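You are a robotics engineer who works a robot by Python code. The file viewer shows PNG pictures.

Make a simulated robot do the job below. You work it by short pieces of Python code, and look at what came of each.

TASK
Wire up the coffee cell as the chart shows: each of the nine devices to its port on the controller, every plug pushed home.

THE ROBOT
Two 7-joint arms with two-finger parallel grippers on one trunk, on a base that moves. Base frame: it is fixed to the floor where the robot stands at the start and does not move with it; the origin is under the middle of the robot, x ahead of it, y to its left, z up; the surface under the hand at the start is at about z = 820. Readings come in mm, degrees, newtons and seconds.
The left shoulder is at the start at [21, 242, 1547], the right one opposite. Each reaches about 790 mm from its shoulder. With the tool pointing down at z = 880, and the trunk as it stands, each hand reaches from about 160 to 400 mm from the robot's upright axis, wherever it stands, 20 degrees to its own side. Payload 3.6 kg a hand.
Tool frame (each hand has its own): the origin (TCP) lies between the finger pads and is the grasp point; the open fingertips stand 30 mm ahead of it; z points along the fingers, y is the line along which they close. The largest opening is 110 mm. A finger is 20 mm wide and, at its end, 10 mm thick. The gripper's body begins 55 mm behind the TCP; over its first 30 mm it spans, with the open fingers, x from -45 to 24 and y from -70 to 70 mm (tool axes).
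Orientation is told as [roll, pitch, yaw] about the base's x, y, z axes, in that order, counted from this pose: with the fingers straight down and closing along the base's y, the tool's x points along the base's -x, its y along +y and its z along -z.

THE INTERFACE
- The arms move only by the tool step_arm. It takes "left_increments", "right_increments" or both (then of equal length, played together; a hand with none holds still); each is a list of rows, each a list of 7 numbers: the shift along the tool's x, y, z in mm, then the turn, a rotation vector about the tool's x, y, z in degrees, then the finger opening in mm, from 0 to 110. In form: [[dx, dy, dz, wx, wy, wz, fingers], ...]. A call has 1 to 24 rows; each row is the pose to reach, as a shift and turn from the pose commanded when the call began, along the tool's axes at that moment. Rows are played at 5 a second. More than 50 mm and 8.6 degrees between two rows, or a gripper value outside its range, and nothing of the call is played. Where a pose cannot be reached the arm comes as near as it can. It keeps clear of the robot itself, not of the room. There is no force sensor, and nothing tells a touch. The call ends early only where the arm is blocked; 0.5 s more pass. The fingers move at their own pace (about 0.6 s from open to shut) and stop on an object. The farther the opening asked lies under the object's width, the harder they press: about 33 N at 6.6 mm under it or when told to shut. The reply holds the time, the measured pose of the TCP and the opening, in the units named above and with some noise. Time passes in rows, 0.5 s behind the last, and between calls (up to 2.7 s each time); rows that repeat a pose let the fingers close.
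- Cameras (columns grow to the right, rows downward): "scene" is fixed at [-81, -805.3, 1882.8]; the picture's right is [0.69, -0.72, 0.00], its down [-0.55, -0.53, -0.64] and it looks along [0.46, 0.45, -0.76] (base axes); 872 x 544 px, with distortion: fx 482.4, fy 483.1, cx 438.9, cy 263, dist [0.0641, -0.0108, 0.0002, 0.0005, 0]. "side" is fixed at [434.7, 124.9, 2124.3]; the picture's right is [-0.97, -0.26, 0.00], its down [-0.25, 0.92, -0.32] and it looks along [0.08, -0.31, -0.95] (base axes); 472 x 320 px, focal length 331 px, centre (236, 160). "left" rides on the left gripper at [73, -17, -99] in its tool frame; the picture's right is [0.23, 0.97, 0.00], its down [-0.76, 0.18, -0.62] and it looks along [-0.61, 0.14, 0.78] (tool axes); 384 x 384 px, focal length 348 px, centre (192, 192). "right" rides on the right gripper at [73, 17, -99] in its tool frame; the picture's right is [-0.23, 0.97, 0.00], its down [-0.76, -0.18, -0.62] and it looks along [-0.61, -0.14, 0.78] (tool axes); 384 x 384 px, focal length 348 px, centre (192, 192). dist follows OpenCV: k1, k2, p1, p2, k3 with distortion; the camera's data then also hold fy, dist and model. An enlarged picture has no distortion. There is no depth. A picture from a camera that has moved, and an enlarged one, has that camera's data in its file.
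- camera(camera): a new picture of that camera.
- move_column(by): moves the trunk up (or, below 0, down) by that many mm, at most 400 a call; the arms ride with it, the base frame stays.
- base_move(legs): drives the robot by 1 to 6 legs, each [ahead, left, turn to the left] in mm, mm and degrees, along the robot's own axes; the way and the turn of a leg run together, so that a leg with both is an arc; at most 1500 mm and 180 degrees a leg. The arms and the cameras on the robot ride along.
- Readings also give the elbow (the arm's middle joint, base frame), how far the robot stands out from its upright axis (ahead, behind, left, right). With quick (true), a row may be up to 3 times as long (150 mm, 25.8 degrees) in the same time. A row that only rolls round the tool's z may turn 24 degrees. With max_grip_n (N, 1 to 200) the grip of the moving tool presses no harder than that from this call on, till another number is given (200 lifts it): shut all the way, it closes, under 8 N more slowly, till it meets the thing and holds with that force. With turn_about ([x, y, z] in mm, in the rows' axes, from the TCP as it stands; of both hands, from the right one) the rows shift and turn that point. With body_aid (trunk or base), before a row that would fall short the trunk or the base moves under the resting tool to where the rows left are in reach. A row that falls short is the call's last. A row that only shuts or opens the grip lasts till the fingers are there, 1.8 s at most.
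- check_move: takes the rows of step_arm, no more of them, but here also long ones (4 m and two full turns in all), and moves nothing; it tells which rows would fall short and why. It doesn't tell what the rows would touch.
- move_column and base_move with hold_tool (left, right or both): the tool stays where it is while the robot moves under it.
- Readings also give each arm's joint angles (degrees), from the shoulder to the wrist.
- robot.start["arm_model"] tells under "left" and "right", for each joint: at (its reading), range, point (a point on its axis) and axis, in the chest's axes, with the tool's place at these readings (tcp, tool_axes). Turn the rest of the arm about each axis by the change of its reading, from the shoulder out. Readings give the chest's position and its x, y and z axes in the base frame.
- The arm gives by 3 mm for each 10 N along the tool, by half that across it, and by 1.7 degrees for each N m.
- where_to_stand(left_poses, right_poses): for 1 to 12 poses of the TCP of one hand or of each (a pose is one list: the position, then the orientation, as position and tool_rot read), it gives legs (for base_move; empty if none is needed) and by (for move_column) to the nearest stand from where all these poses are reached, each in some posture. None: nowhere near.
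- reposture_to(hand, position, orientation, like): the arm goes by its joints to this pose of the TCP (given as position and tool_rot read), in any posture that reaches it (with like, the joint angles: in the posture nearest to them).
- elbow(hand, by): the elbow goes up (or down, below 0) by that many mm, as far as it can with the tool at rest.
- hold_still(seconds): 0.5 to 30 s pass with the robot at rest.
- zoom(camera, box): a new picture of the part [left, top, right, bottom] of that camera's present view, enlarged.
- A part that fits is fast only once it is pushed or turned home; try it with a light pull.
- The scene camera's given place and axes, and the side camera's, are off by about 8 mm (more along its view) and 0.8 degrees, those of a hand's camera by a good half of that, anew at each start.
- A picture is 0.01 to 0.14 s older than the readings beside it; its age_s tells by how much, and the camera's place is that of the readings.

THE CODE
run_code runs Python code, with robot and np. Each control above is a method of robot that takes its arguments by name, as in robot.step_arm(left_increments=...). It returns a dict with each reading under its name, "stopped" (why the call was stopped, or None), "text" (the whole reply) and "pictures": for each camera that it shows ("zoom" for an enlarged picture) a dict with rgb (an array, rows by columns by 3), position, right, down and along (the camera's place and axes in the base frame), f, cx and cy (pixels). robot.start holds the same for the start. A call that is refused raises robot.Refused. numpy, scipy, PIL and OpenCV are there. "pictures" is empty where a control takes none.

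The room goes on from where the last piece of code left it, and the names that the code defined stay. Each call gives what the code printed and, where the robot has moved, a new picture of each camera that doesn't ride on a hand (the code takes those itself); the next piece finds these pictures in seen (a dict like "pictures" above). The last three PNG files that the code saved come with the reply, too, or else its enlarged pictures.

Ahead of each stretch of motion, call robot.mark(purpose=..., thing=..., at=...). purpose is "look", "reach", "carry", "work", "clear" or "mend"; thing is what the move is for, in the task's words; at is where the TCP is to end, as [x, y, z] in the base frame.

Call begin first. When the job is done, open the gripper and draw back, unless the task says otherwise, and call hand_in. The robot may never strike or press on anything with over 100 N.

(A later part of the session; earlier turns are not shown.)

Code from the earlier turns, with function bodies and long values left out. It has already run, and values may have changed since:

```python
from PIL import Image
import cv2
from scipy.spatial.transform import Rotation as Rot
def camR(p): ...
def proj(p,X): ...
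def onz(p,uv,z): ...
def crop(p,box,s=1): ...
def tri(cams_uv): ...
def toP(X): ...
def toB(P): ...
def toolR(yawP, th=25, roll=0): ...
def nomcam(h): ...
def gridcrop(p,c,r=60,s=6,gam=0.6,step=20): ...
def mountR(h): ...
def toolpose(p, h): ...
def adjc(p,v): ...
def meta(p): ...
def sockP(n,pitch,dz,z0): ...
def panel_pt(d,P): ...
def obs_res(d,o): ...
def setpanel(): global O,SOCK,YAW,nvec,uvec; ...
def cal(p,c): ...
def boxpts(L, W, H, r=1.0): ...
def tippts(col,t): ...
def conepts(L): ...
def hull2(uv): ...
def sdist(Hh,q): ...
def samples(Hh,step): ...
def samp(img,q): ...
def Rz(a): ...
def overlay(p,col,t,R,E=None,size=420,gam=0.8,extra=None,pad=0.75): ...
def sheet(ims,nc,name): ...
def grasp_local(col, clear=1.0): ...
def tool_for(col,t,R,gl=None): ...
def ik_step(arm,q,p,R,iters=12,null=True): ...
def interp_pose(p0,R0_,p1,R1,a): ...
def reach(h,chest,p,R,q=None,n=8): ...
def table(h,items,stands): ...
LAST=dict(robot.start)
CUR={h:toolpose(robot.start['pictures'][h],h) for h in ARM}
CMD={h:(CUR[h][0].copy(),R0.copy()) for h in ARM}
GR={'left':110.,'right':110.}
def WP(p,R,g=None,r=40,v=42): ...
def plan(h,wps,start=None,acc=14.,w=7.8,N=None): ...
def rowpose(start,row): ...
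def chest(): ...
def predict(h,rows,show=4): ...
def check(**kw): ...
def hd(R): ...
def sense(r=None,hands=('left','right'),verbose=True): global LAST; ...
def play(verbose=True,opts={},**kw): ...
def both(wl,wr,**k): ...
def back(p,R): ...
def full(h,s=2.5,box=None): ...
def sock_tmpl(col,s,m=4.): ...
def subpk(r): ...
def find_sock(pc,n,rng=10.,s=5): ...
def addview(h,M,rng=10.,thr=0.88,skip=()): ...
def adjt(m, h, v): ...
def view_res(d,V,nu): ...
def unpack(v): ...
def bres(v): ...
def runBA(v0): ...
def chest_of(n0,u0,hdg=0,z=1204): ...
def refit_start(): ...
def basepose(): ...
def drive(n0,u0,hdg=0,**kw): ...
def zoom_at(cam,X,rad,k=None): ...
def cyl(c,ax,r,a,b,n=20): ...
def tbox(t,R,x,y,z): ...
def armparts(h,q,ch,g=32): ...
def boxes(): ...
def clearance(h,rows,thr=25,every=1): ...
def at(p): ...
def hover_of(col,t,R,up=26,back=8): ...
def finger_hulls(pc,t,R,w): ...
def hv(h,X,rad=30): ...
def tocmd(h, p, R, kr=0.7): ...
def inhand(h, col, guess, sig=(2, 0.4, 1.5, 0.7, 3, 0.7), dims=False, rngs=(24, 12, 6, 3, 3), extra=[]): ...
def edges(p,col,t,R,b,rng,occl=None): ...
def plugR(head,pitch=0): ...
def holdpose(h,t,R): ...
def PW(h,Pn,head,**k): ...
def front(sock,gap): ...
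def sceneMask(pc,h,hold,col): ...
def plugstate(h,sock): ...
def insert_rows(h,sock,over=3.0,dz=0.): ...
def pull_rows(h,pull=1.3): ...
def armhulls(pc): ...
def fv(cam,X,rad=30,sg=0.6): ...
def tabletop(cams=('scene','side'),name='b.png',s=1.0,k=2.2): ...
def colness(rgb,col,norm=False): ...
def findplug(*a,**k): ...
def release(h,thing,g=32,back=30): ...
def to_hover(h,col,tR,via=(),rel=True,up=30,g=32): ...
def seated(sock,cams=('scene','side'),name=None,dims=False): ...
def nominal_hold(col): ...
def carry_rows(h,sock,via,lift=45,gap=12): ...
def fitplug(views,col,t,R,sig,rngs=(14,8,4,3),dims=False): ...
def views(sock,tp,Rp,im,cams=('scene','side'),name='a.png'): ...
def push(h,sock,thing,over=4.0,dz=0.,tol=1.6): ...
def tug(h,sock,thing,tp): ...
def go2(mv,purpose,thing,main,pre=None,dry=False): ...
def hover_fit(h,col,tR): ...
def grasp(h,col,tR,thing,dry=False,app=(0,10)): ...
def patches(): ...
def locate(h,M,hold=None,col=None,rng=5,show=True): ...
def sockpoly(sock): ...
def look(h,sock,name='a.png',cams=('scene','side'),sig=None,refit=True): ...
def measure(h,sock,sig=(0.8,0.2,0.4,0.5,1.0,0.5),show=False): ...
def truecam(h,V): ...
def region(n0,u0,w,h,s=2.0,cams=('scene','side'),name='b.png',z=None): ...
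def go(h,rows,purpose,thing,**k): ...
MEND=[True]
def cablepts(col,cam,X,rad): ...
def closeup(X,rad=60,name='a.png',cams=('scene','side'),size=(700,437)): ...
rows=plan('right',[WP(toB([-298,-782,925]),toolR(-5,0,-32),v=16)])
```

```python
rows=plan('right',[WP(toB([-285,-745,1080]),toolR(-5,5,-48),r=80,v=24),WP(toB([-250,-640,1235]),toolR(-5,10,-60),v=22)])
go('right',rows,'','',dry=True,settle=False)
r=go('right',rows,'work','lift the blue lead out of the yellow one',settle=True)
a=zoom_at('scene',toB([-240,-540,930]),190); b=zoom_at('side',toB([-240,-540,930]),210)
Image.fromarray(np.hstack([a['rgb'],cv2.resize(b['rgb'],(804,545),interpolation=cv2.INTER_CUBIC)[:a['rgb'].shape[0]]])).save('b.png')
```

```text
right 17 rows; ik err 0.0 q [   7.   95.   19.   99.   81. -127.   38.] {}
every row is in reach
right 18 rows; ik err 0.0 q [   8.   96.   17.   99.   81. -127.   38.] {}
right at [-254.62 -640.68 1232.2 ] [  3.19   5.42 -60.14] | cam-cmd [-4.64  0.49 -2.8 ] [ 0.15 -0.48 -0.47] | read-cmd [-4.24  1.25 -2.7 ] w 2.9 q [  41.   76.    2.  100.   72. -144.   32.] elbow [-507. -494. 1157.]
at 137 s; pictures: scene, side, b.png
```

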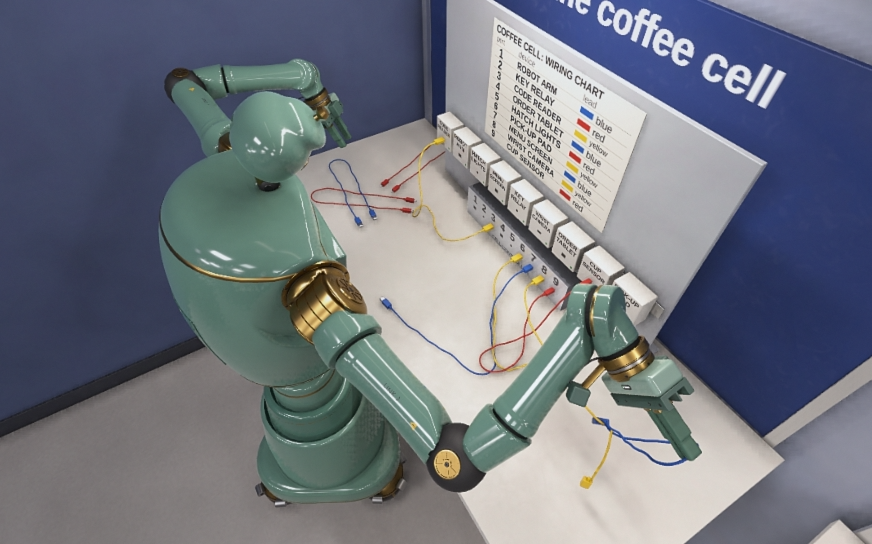

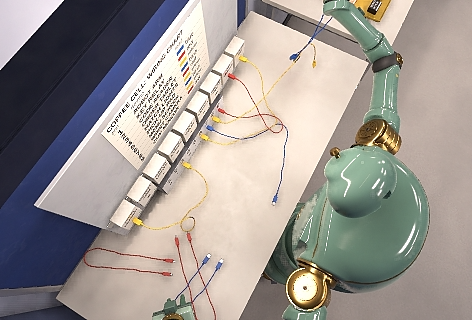

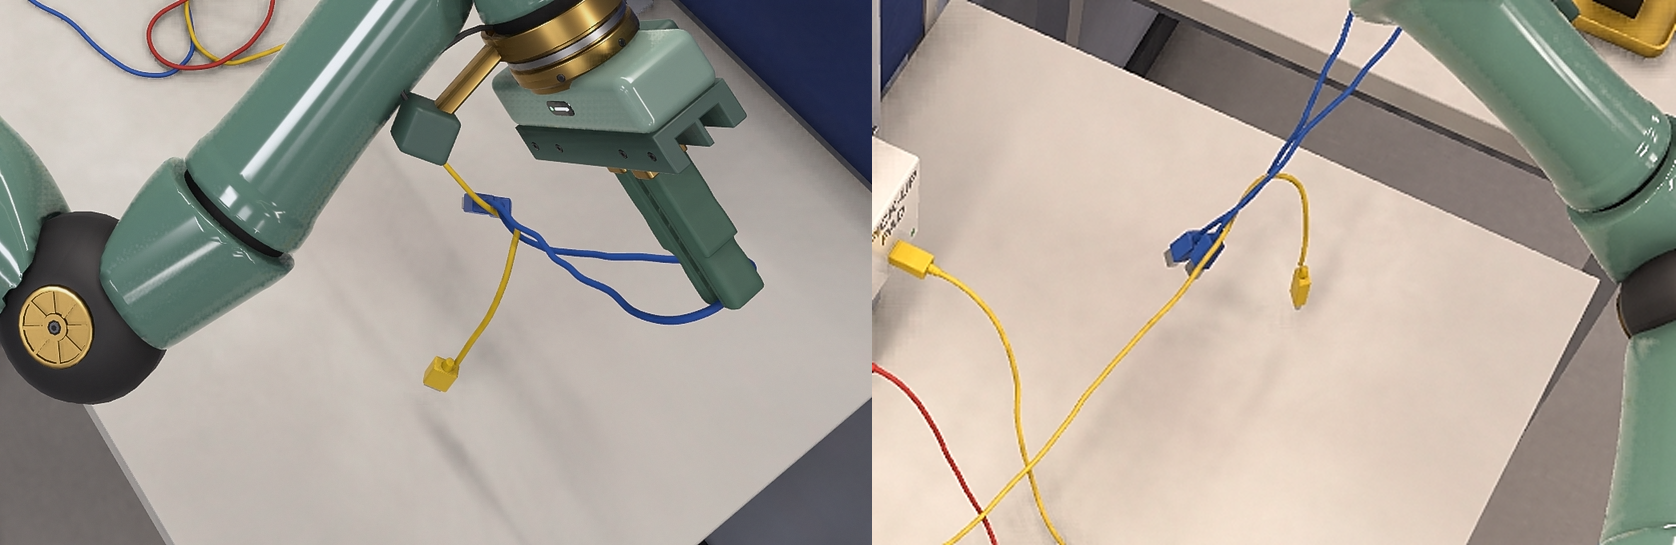

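```python
pa,pb=cal(a,'scene'),cal(b,'side'); kb=b['rgb'].shape[1]/804
def T2(ua,ub): 
    X=tri([(pa,np.array(ua,float)),(pb,(np.array(ub,float)-[872,0])*kb)]); return X
XH=T2((515,228),(1262,180)); print('hook',toP(XH),'Y3b',toP(T2((440,373),(1300,288))),'blue plugs',toP(T2((485,205),(1195,250))))
closeup(XH+[0,0,-25],75,size=(640,640))
M=full('right',2); Image.fromarray(M['rgb'][::-1,::-1]).save('b.png'); print(proj(cal(M,'right'),XH))
```

```text
hook [-208.27 -551.93 1005.53] Y3b [-257.9  -579.48  872.1 ] blue plugs [-181.38 -519.09  942.46]
[1530.54  175.03]
at 139 s; pictures: a.png, b.png
```

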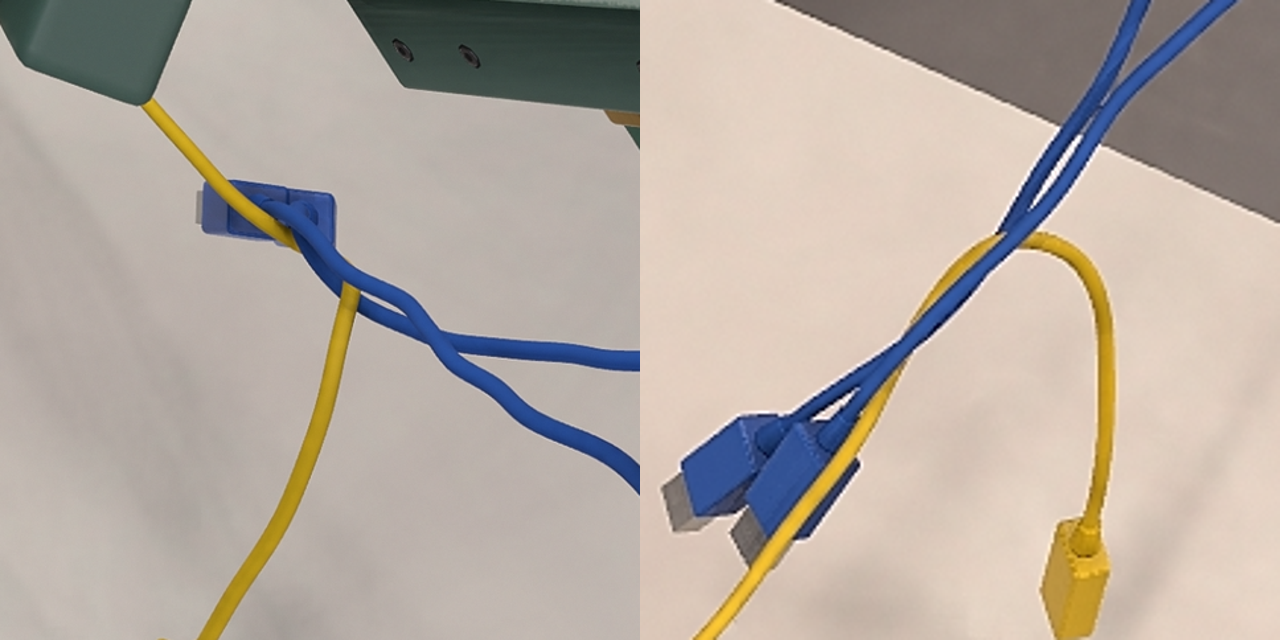

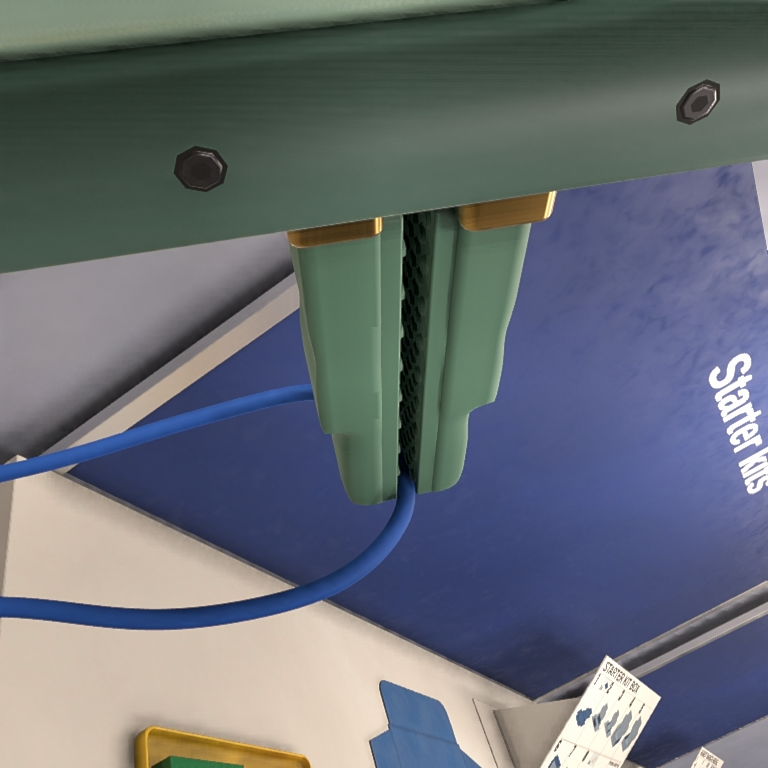

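```python
rows=plan('right',[WP(toB([-320,-440,1222]),toolR(-5,15,-58),v=26)])
r=go('right',rows,'work','give the yellow lead slack so the blue one comes free',settle=True)
def pair(X,rad=190,name='b.png'):
    global pa,pb,kb
    a=zoom_at('scene',X,rad); b=zoom_at('side',X,rad*1.1); pa,pb=cal(a,'scene'),cal(b,'side'); kb=b['rgb'].shape[1]/804
    Image.fromarray(np.hstack([a['rgb'][:544],cv2.resize(b['rgb'],(804,545),interpolation=cv2.INTER_CUBIC)[:544]])).save(name)
pair(toB([-280,-380,930]))
```

```text
right 11 rows; ik err 0.0 q [  21.  128.   -2.  140.  118. -126.   83.] {}
right at [-323.2  -438.92 1220.91] [  7.48   8.04 -58.79] | cam-cmd [-2.83  1.84 -1.09] [ 0.08 -0.17 -0.31] | read-cmd [-2.68  2.03 -1.8 ] w 2.9 q [  64.   -4.   24.  140.  -24. -132.  -55.] elbow [-298. -180. 1055.]
at 143 s; pictures: scene, side, b.png
```

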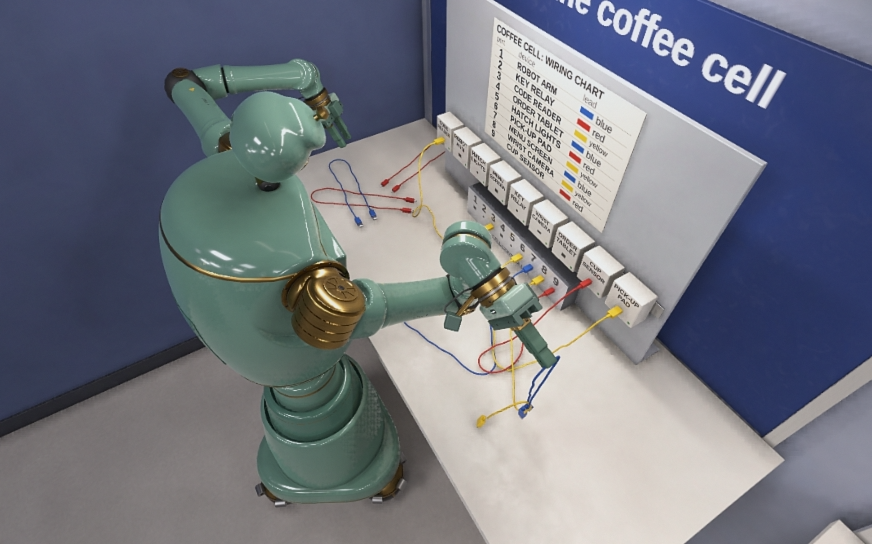

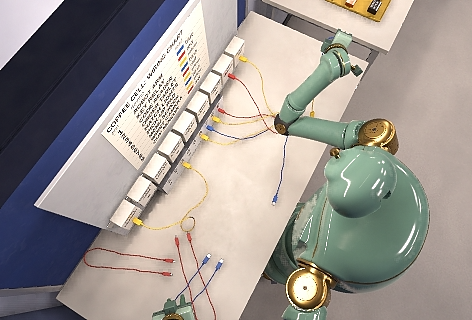

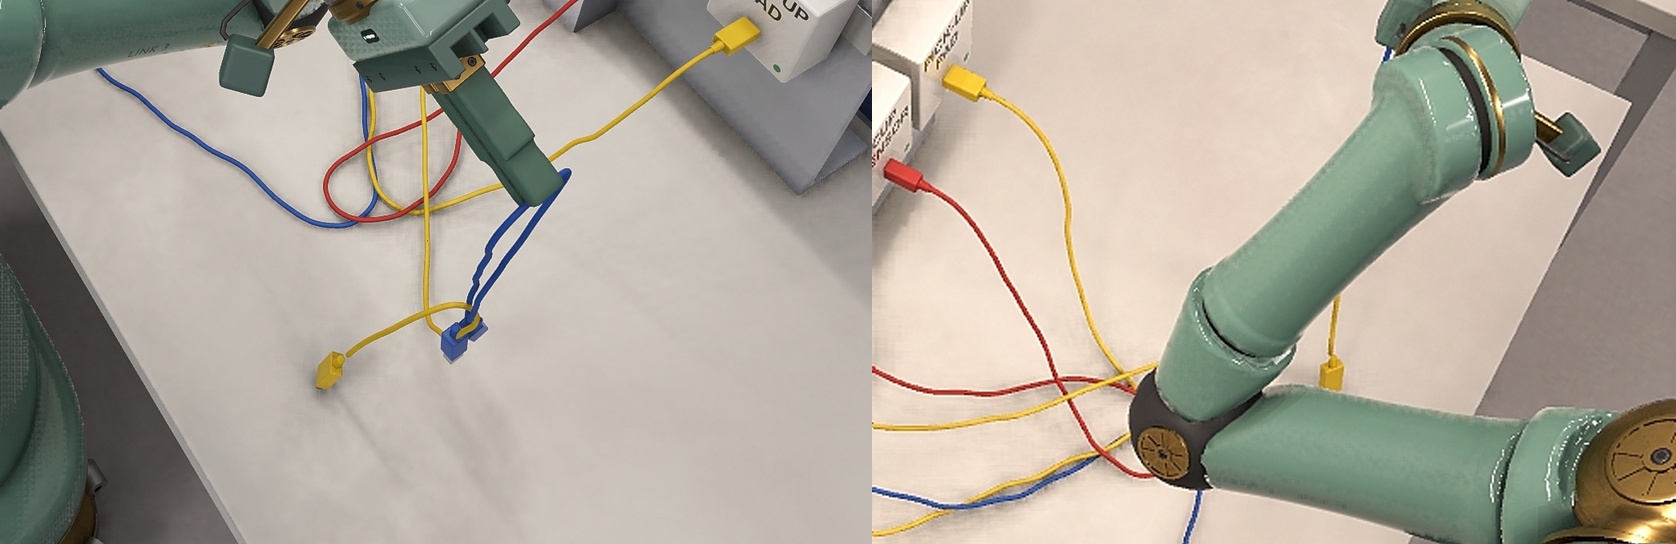

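```python
X=onz(pa,np.array([465,320.]),960); print(toP(X))
z=zoom_at('scene',X,70); Image.fromarray(z['rgb']).resize((1308,817),Image.BICUBIC).save('a.png')
```

```text
[-296.05 -423.66  960.  ]
at 145 s; pictures: a.png
```

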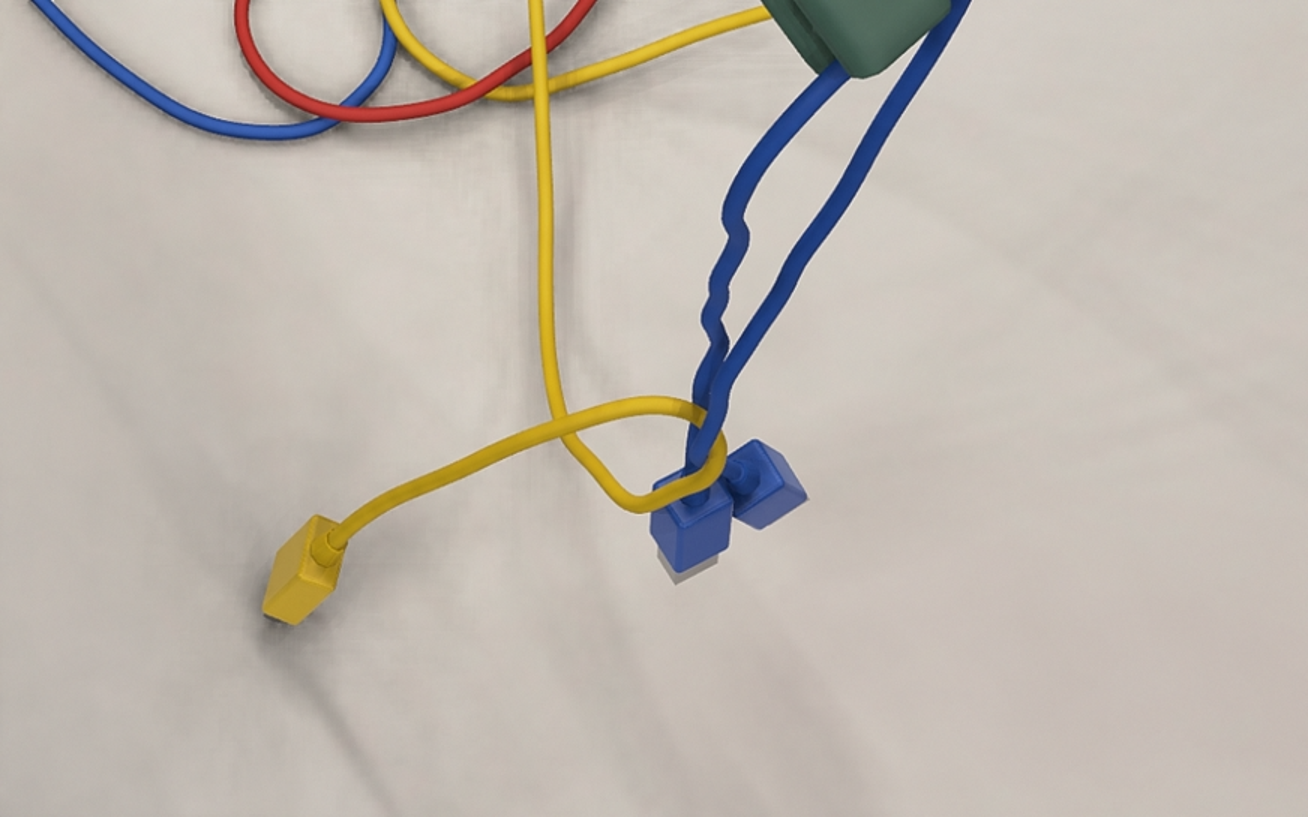

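```python
print([l for l in LAST['text'].split('\n') if 'allow' in l])
def roll_rows(h,p1,Rbase1,ang,n,bulge=np.zeros(3)):
    p0,Rs=CMD[h]; rows=[]
    for a in (1-np.cos(np.linspace(0,np.pi,n+1)[1:]))/2*0.5+np.linspace(0,1,n+1)[1:]*0.5:
        p,R=interp_pose(p0,Rs,p1,Rbase1,a); R=R@Rz(ang*a); p=p+bulge*np.sin(np.pi*a)
        rows.append(np.r_[Rs.T@(p-p0),np.degrees(Rot.from_matrix(Rs.T@R).as_rotvec()),GR[h]])
    return np.array(rows)
for p1,Rb,ang in (([-290,-410,1150],toolR(-5,15,-45),150),([-290,-410,1150],toolR(-5,15,-58),150),([-290,-420,1160],toolR(-5,20,-40),140)):
    rows=roll_rows('right',toB(p1),Rb,ang,24); d=np.degrees((Rot.from_rotvec(np.radians(rows[:-1,3:6])).inv()*Rot.from_rotvec(np.radians(rows[1:,3:6]))).magnitude()).max()
    print(p1,ang,round(d,1),check(right=rows))
```

```text
["right joints allow a turn about the tool's z of: [250.0, -140.0]"]
[-290, -410, 1150] 150 8.2 every row is in reach
[-290, -410, 1150] 150 8.0 every row is in reach
[-290, -420, 1160] 140 7.8 every row is in reach
at 145 s; pictures: scene, side
```

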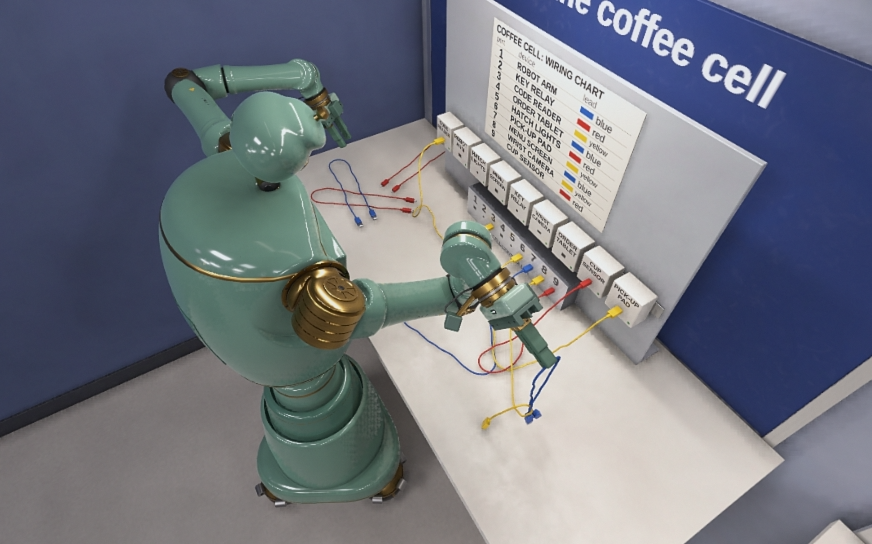

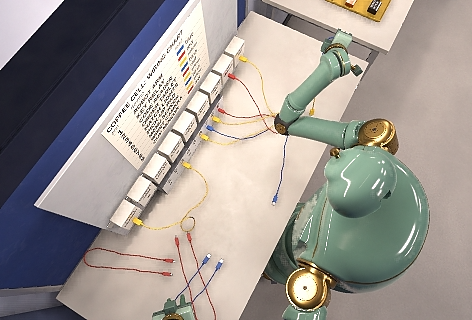

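```python
import inspect
print(toP(CUR['right'][0]), toP(CMD['right'][0]))
```

```text
[-323.2  -438.92 1220.91] [-320. -440. 1222.]
at 145 s; pictures: none, as the robot has not moved
```

```python
pair(toB([-296,-424,1000]),260,'b.png')
closeup(toB([-296,-424,940]),130,'a.png')
```

```text
at 145 s; pictures: b.png, a.png
```

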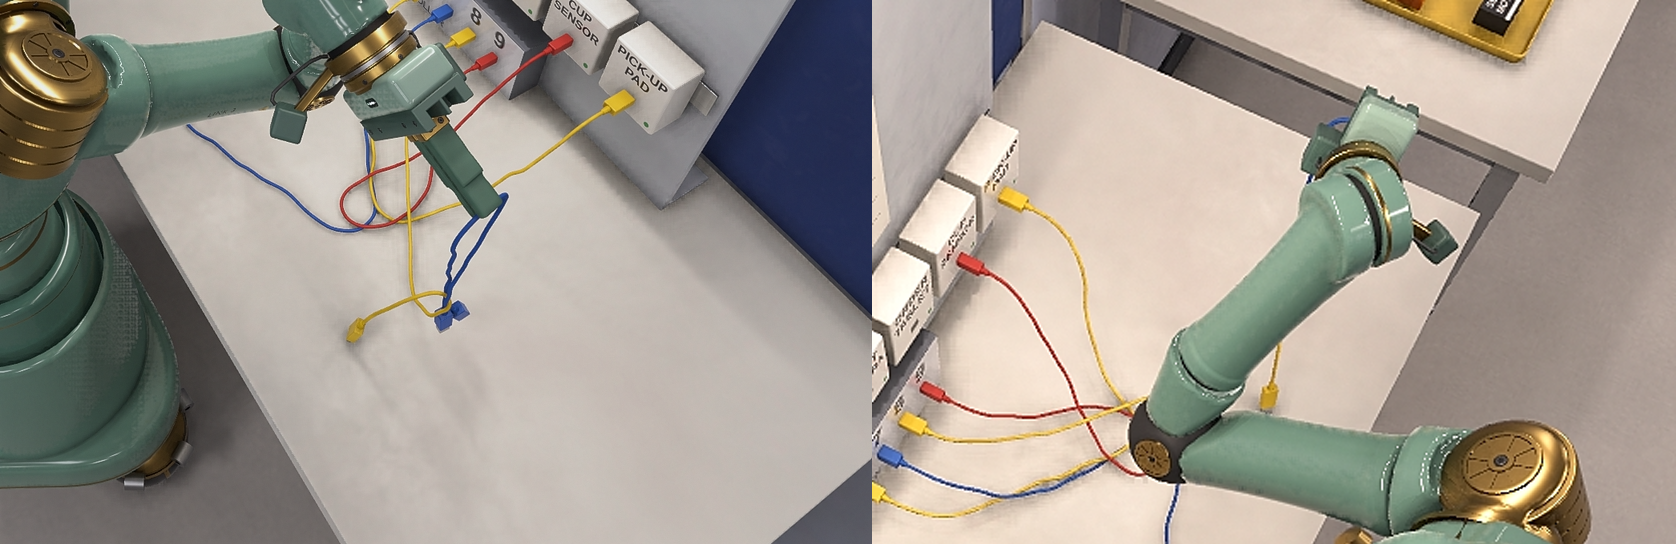

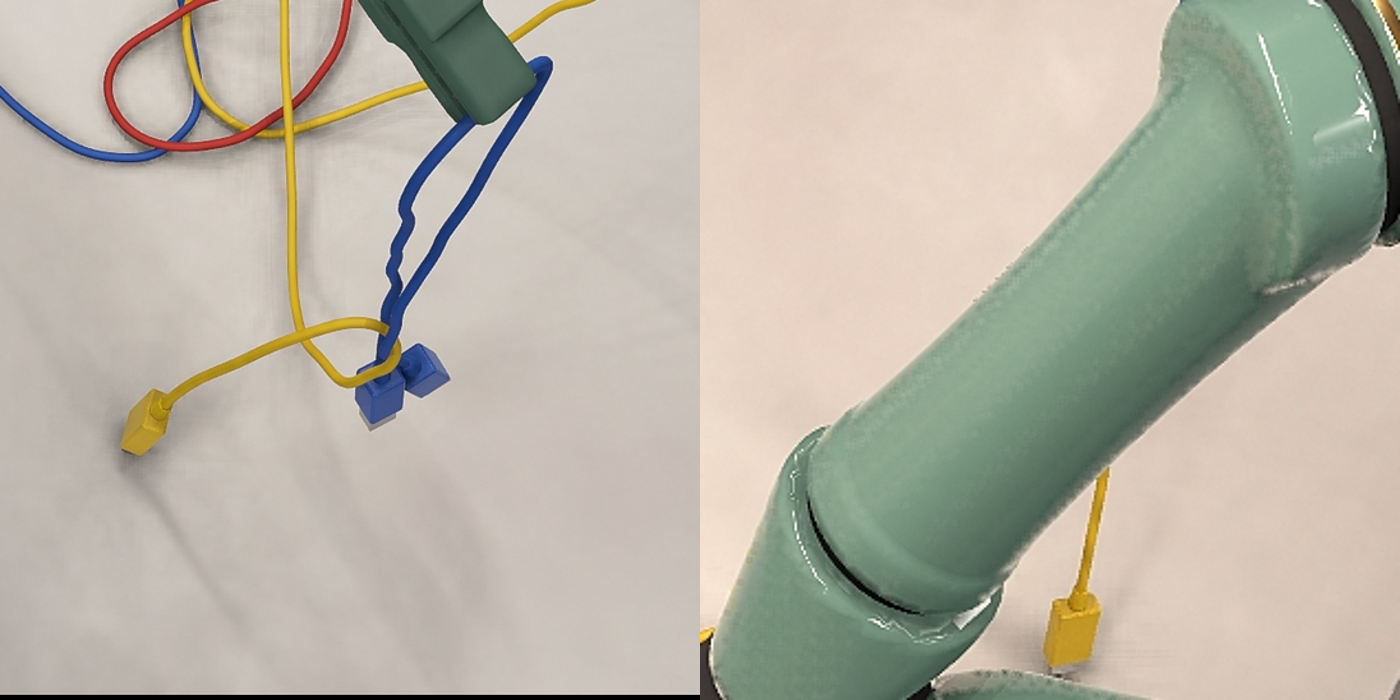

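```python
closeup(toB([-296,-424,950]),60,'a.png',cams=('scene',),size=(1000,600))
p=robot.camera(camera='right')['pictures']['right']
Image.fromarray(p['rgb']).resize((900,900),Image.BICUBIC).save('b.png')
rows=roll_rows('right',toB([-290,-410,1150]),toolR(-5,15,-45),150,24)
go('right',rows,'work','blue lead',dry=True)
print(MEND)
```

```text
right 25 rows; ik err 0.0 q [  59.  -13.   28.  138.  -20. -136.  110.] {}
every row is in reach
[False]
at 145 s; pictures: scene, side, a.png, b.png
```

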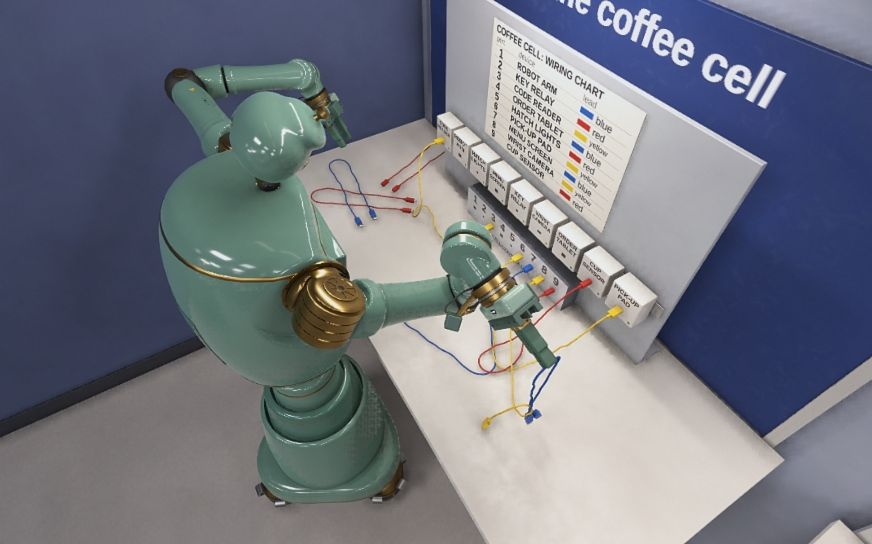

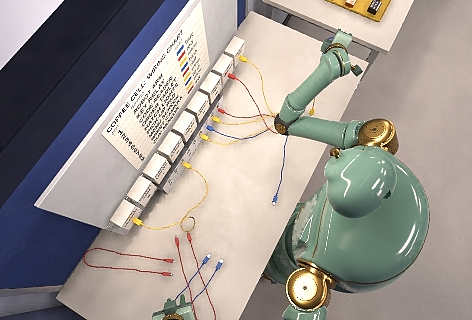

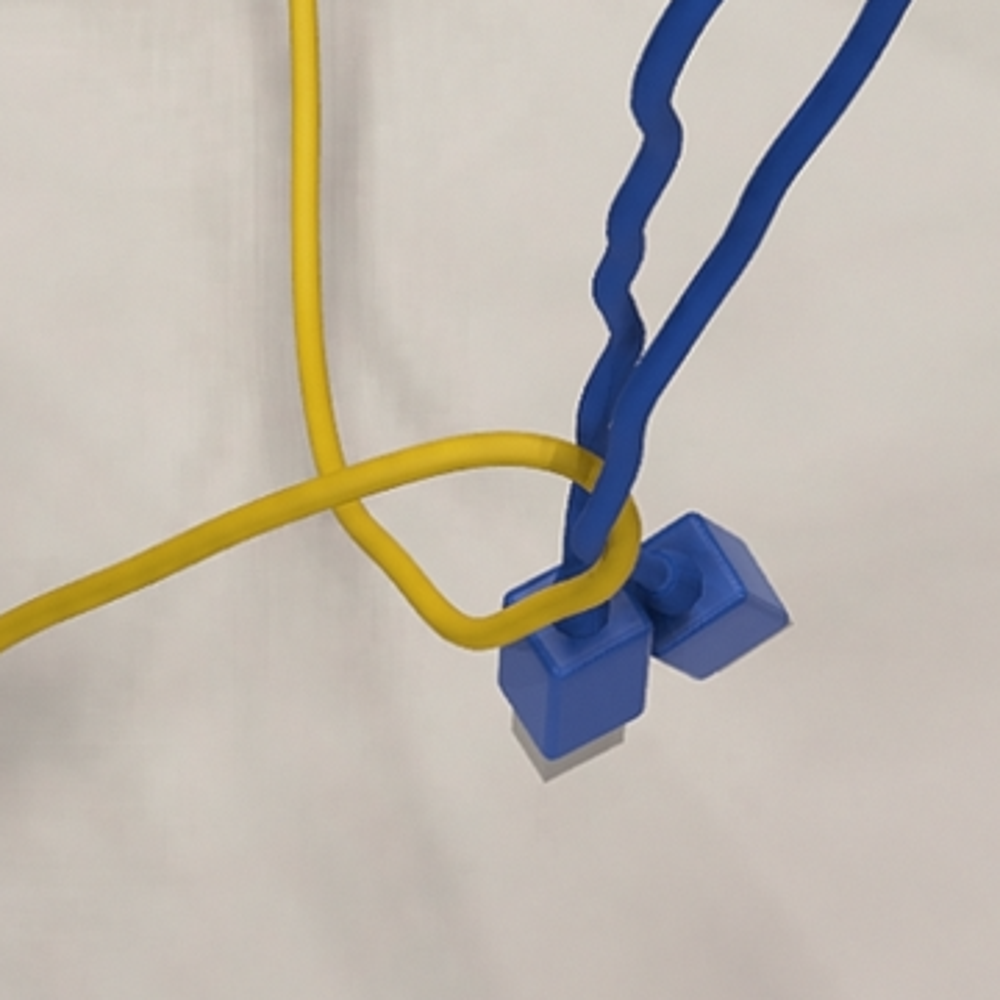

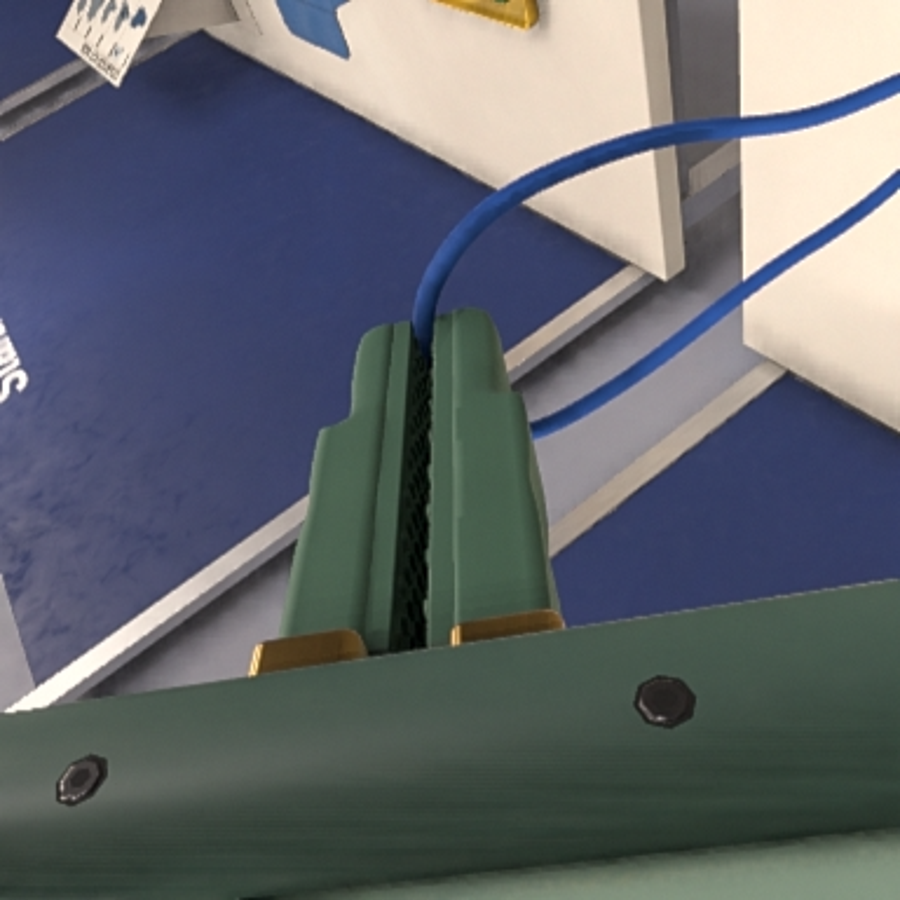

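```python
r=go('right',rows,'work','blue lead (untwist it from the yellow lead)',settle=False)
pair(toB([-290,-410,980]),240,'b.png')
closeup(toB([-290,-410,900]),100,'a.png')
```

```text
right 24 rows; ik err 0.0 q [  59.  -13.   29.  138.  -21. -135.  109.] {}
right at [-294.   -408.13 1148.94] [-153.56   11.04   45.77] | cam-cmd [-3.41  2.81 -1.06] [ 0.13 -0.18 -0.05] | read-cmd [-2.99  2.12 -1.4 ] w 2.8 q [  60.  -16.   31.  139.  -26. -130.  104.] elbow [-314. -118. 1038.]
at 151 s; pictures: scene, side, b.png, a.png
```

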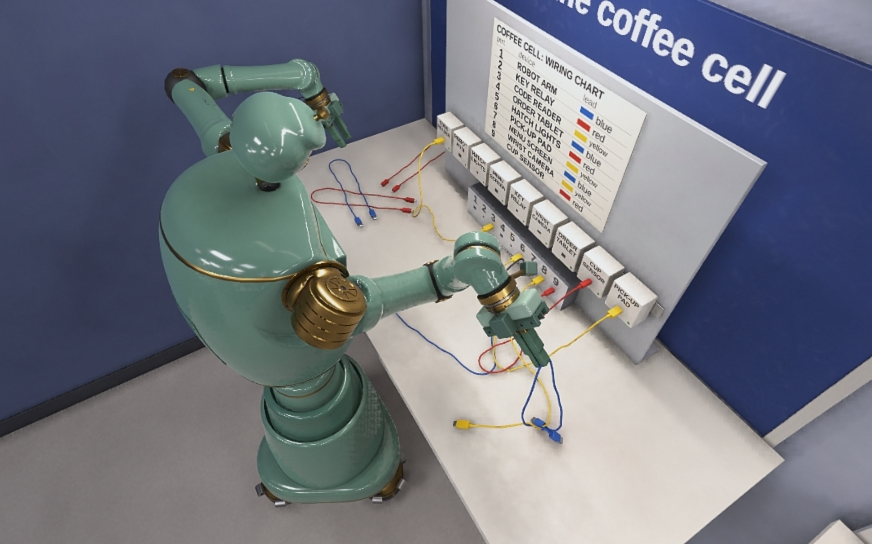

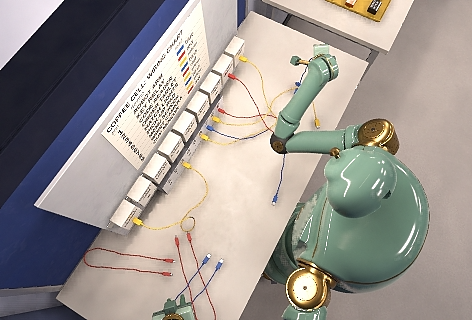

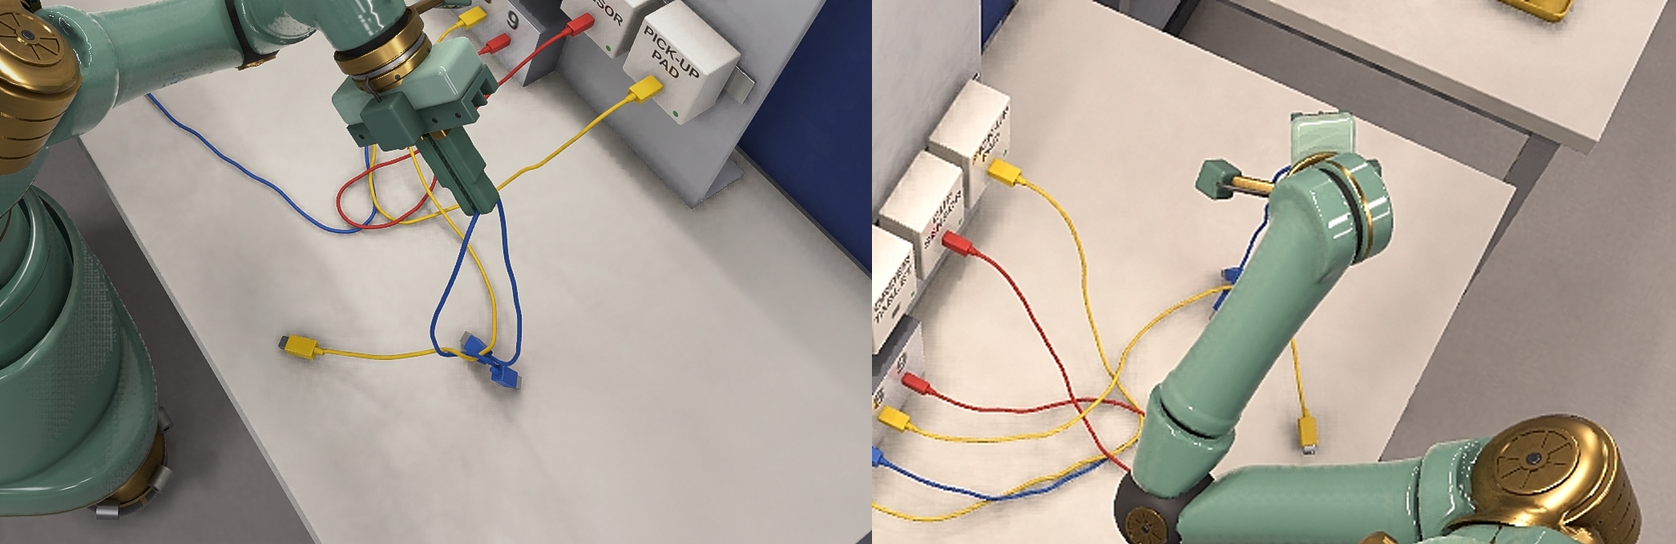

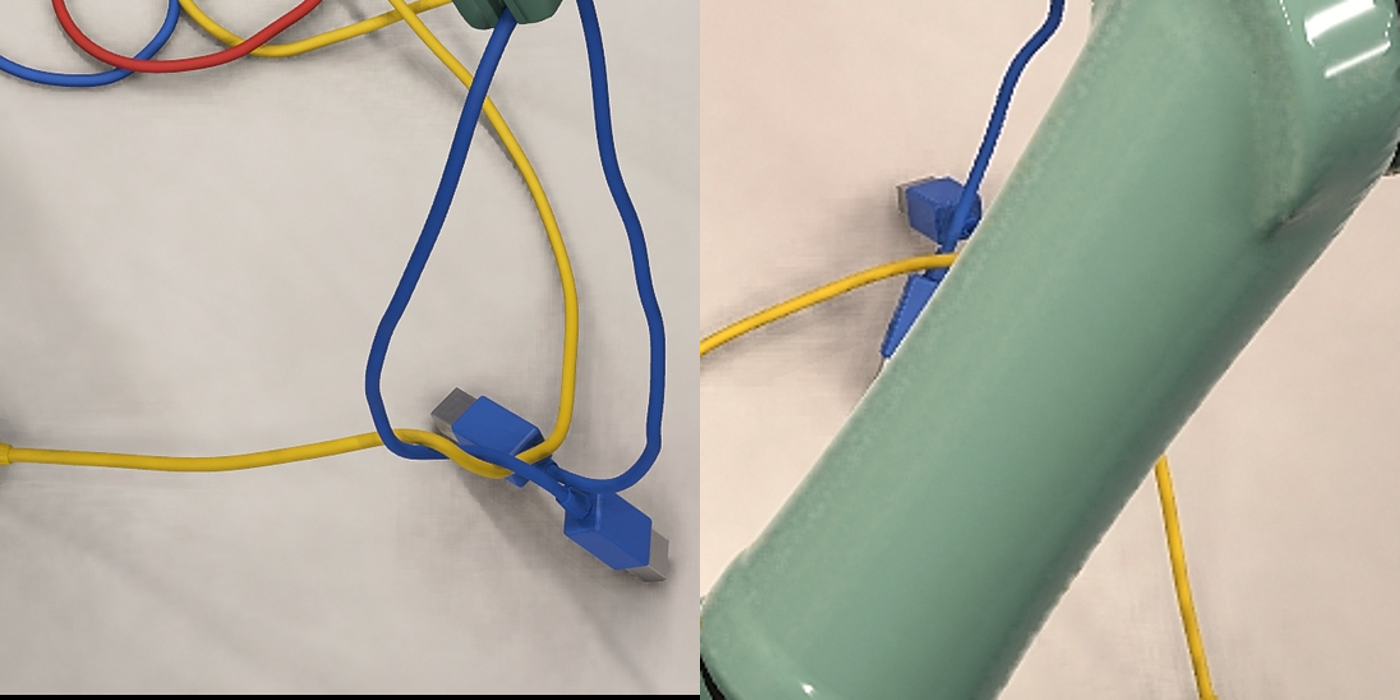

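```python
import types
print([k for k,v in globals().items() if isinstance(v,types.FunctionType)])
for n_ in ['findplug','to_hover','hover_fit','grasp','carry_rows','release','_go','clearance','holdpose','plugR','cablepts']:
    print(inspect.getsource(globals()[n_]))
region(-120,-240,360,320,2.4,name='a.png')
closeup(toB([-255,-425,835]),55,'b.png',cams=('scene',),size=(1000,600))
```

```text
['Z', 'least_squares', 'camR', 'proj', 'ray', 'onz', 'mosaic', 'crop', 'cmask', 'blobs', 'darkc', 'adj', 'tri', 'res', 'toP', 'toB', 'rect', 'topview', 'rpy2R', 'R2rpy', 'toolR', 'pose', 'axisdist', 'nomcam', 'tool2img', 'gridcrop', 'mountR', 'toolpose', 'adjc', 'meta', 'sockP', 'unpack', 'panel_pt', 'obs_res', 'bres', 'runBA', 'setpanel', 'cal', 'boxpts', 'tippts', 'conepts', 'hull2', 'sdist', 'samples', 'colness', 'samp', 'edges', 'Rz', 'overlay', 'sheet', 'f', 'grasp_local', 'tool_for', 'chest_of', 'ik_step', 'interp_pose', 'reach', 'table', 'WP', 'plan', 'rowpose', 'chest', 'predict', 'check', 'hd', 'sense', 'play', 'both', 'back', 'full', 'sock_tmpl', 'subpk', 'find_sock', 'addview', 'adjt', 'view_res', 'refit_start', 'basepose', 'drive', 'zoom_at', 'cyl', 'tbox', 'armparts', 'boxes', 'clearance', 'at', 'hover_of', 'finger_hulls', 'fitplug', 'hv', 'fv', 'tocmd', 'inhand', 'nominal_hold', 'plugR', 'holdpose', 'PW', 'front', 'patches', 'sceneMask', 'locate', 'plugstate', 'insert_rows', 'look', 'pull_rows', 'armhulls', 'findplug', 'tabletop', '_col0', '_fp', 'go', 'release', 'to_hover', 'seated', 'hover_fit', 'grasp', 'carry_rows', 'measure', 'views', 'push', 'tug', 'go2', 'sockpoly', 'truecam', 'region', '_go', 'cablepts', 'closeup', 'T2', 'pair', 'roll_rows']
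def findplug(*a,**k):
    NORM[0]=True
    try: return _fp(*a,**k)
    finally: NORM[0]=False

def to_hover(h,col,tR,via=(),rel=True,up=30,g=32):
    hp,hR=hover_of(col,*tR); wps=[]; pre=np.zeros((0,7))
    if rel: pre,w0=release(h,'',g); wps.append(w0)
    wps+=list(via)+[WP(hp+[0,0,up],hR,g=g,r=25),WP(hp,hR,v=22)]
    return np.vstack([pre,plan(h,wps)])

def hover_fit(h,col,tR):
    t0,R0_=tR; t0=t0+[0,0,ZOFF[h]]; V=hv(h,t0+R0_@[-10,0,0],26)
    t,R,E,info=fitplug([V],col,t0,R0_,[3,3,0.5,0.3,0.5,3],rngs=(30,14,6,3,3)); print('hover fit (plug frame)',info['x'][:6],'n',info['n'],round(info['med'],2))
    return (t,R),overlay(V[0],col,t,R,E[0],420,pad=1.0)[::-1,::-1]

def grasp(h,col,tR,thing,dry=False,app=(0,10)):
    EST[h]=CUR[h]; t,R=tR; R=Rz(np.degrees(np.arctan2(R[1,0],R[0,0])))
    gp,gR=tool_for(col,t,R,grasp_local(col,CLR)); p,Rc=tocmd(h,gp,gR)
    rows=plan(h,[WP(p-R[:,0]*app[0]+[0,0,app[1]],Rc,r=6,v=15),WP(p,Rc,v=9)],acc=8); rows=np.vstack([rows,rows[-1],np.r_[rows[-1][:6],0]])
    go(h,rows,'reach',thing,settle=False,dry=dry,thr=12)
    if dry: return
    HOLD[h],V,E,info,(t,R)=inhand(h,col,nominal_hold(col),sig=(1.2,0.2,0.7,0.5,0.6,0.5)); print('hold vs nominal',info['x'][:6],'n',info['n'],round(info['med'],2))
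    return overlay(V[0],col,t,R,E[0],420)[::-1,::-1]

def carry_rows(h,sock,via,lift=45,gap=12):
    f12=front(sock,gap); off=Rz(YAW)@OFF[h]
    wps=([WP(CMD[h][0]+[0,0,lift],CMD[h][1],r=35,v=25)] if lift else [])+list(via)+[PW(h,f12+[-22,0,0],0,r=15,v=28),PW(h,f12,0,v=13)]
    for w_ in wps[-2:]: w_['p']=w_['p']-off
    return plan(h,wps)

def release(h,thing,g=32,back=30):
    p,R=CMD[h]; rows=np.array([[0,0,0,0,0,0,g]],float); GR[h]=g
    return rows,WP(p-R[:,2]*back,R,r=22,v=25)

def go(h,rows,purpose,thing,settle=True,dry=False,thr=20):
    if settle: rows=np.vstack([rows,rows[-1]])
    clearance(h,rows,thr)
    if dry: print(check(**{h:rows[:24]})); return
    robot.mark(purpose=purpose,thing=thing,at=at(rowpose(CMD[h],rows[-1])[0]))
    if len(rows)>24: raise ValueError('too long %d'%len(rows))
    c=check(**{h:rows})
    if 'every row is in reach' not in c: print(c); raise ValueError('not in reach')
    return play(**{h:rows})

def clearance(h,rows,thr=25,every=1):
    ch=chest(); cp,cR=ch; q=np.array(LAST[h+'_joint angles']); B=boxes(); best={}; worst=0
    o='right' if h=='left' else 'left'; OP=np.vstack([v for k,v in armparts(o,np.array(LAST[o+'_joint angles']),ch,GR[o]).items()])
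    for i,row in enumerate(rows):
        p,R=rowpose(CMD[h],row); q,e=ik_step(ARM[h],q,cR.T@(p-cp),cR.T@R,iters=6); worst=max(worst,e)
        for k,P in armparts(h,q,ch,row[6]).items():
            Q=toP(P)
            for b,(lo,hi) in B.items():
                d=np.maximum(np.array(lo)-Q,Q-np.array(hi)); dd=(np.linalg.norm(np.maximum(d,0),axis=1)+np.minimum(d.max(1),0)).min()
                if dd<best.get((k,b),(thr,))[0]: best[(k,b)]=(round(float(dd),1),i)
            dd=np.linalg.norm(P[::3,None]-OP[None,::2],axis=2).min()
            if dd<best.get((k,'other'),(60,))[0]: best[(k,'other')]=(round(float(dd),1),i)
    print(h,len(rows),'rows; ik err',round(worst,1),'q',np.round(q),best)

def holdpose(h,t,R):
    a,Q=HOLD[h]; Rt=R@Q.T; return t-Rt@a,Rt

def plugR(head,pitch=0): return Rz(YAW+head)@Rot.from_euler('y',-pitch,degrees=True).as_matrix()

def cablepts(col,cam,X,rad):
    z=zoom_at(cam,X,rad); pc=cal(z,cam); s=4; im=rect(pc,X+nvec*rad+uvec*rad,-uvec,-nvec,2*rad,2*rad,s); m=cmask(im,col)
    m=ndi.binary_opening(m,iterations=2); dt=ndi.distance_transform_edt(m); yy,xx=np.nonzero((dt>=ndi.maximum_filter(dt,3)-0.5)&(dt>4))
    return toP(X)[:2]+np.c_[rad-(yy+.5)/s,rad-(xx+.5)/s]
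at 151 s; pictures: a.png, b.png
```

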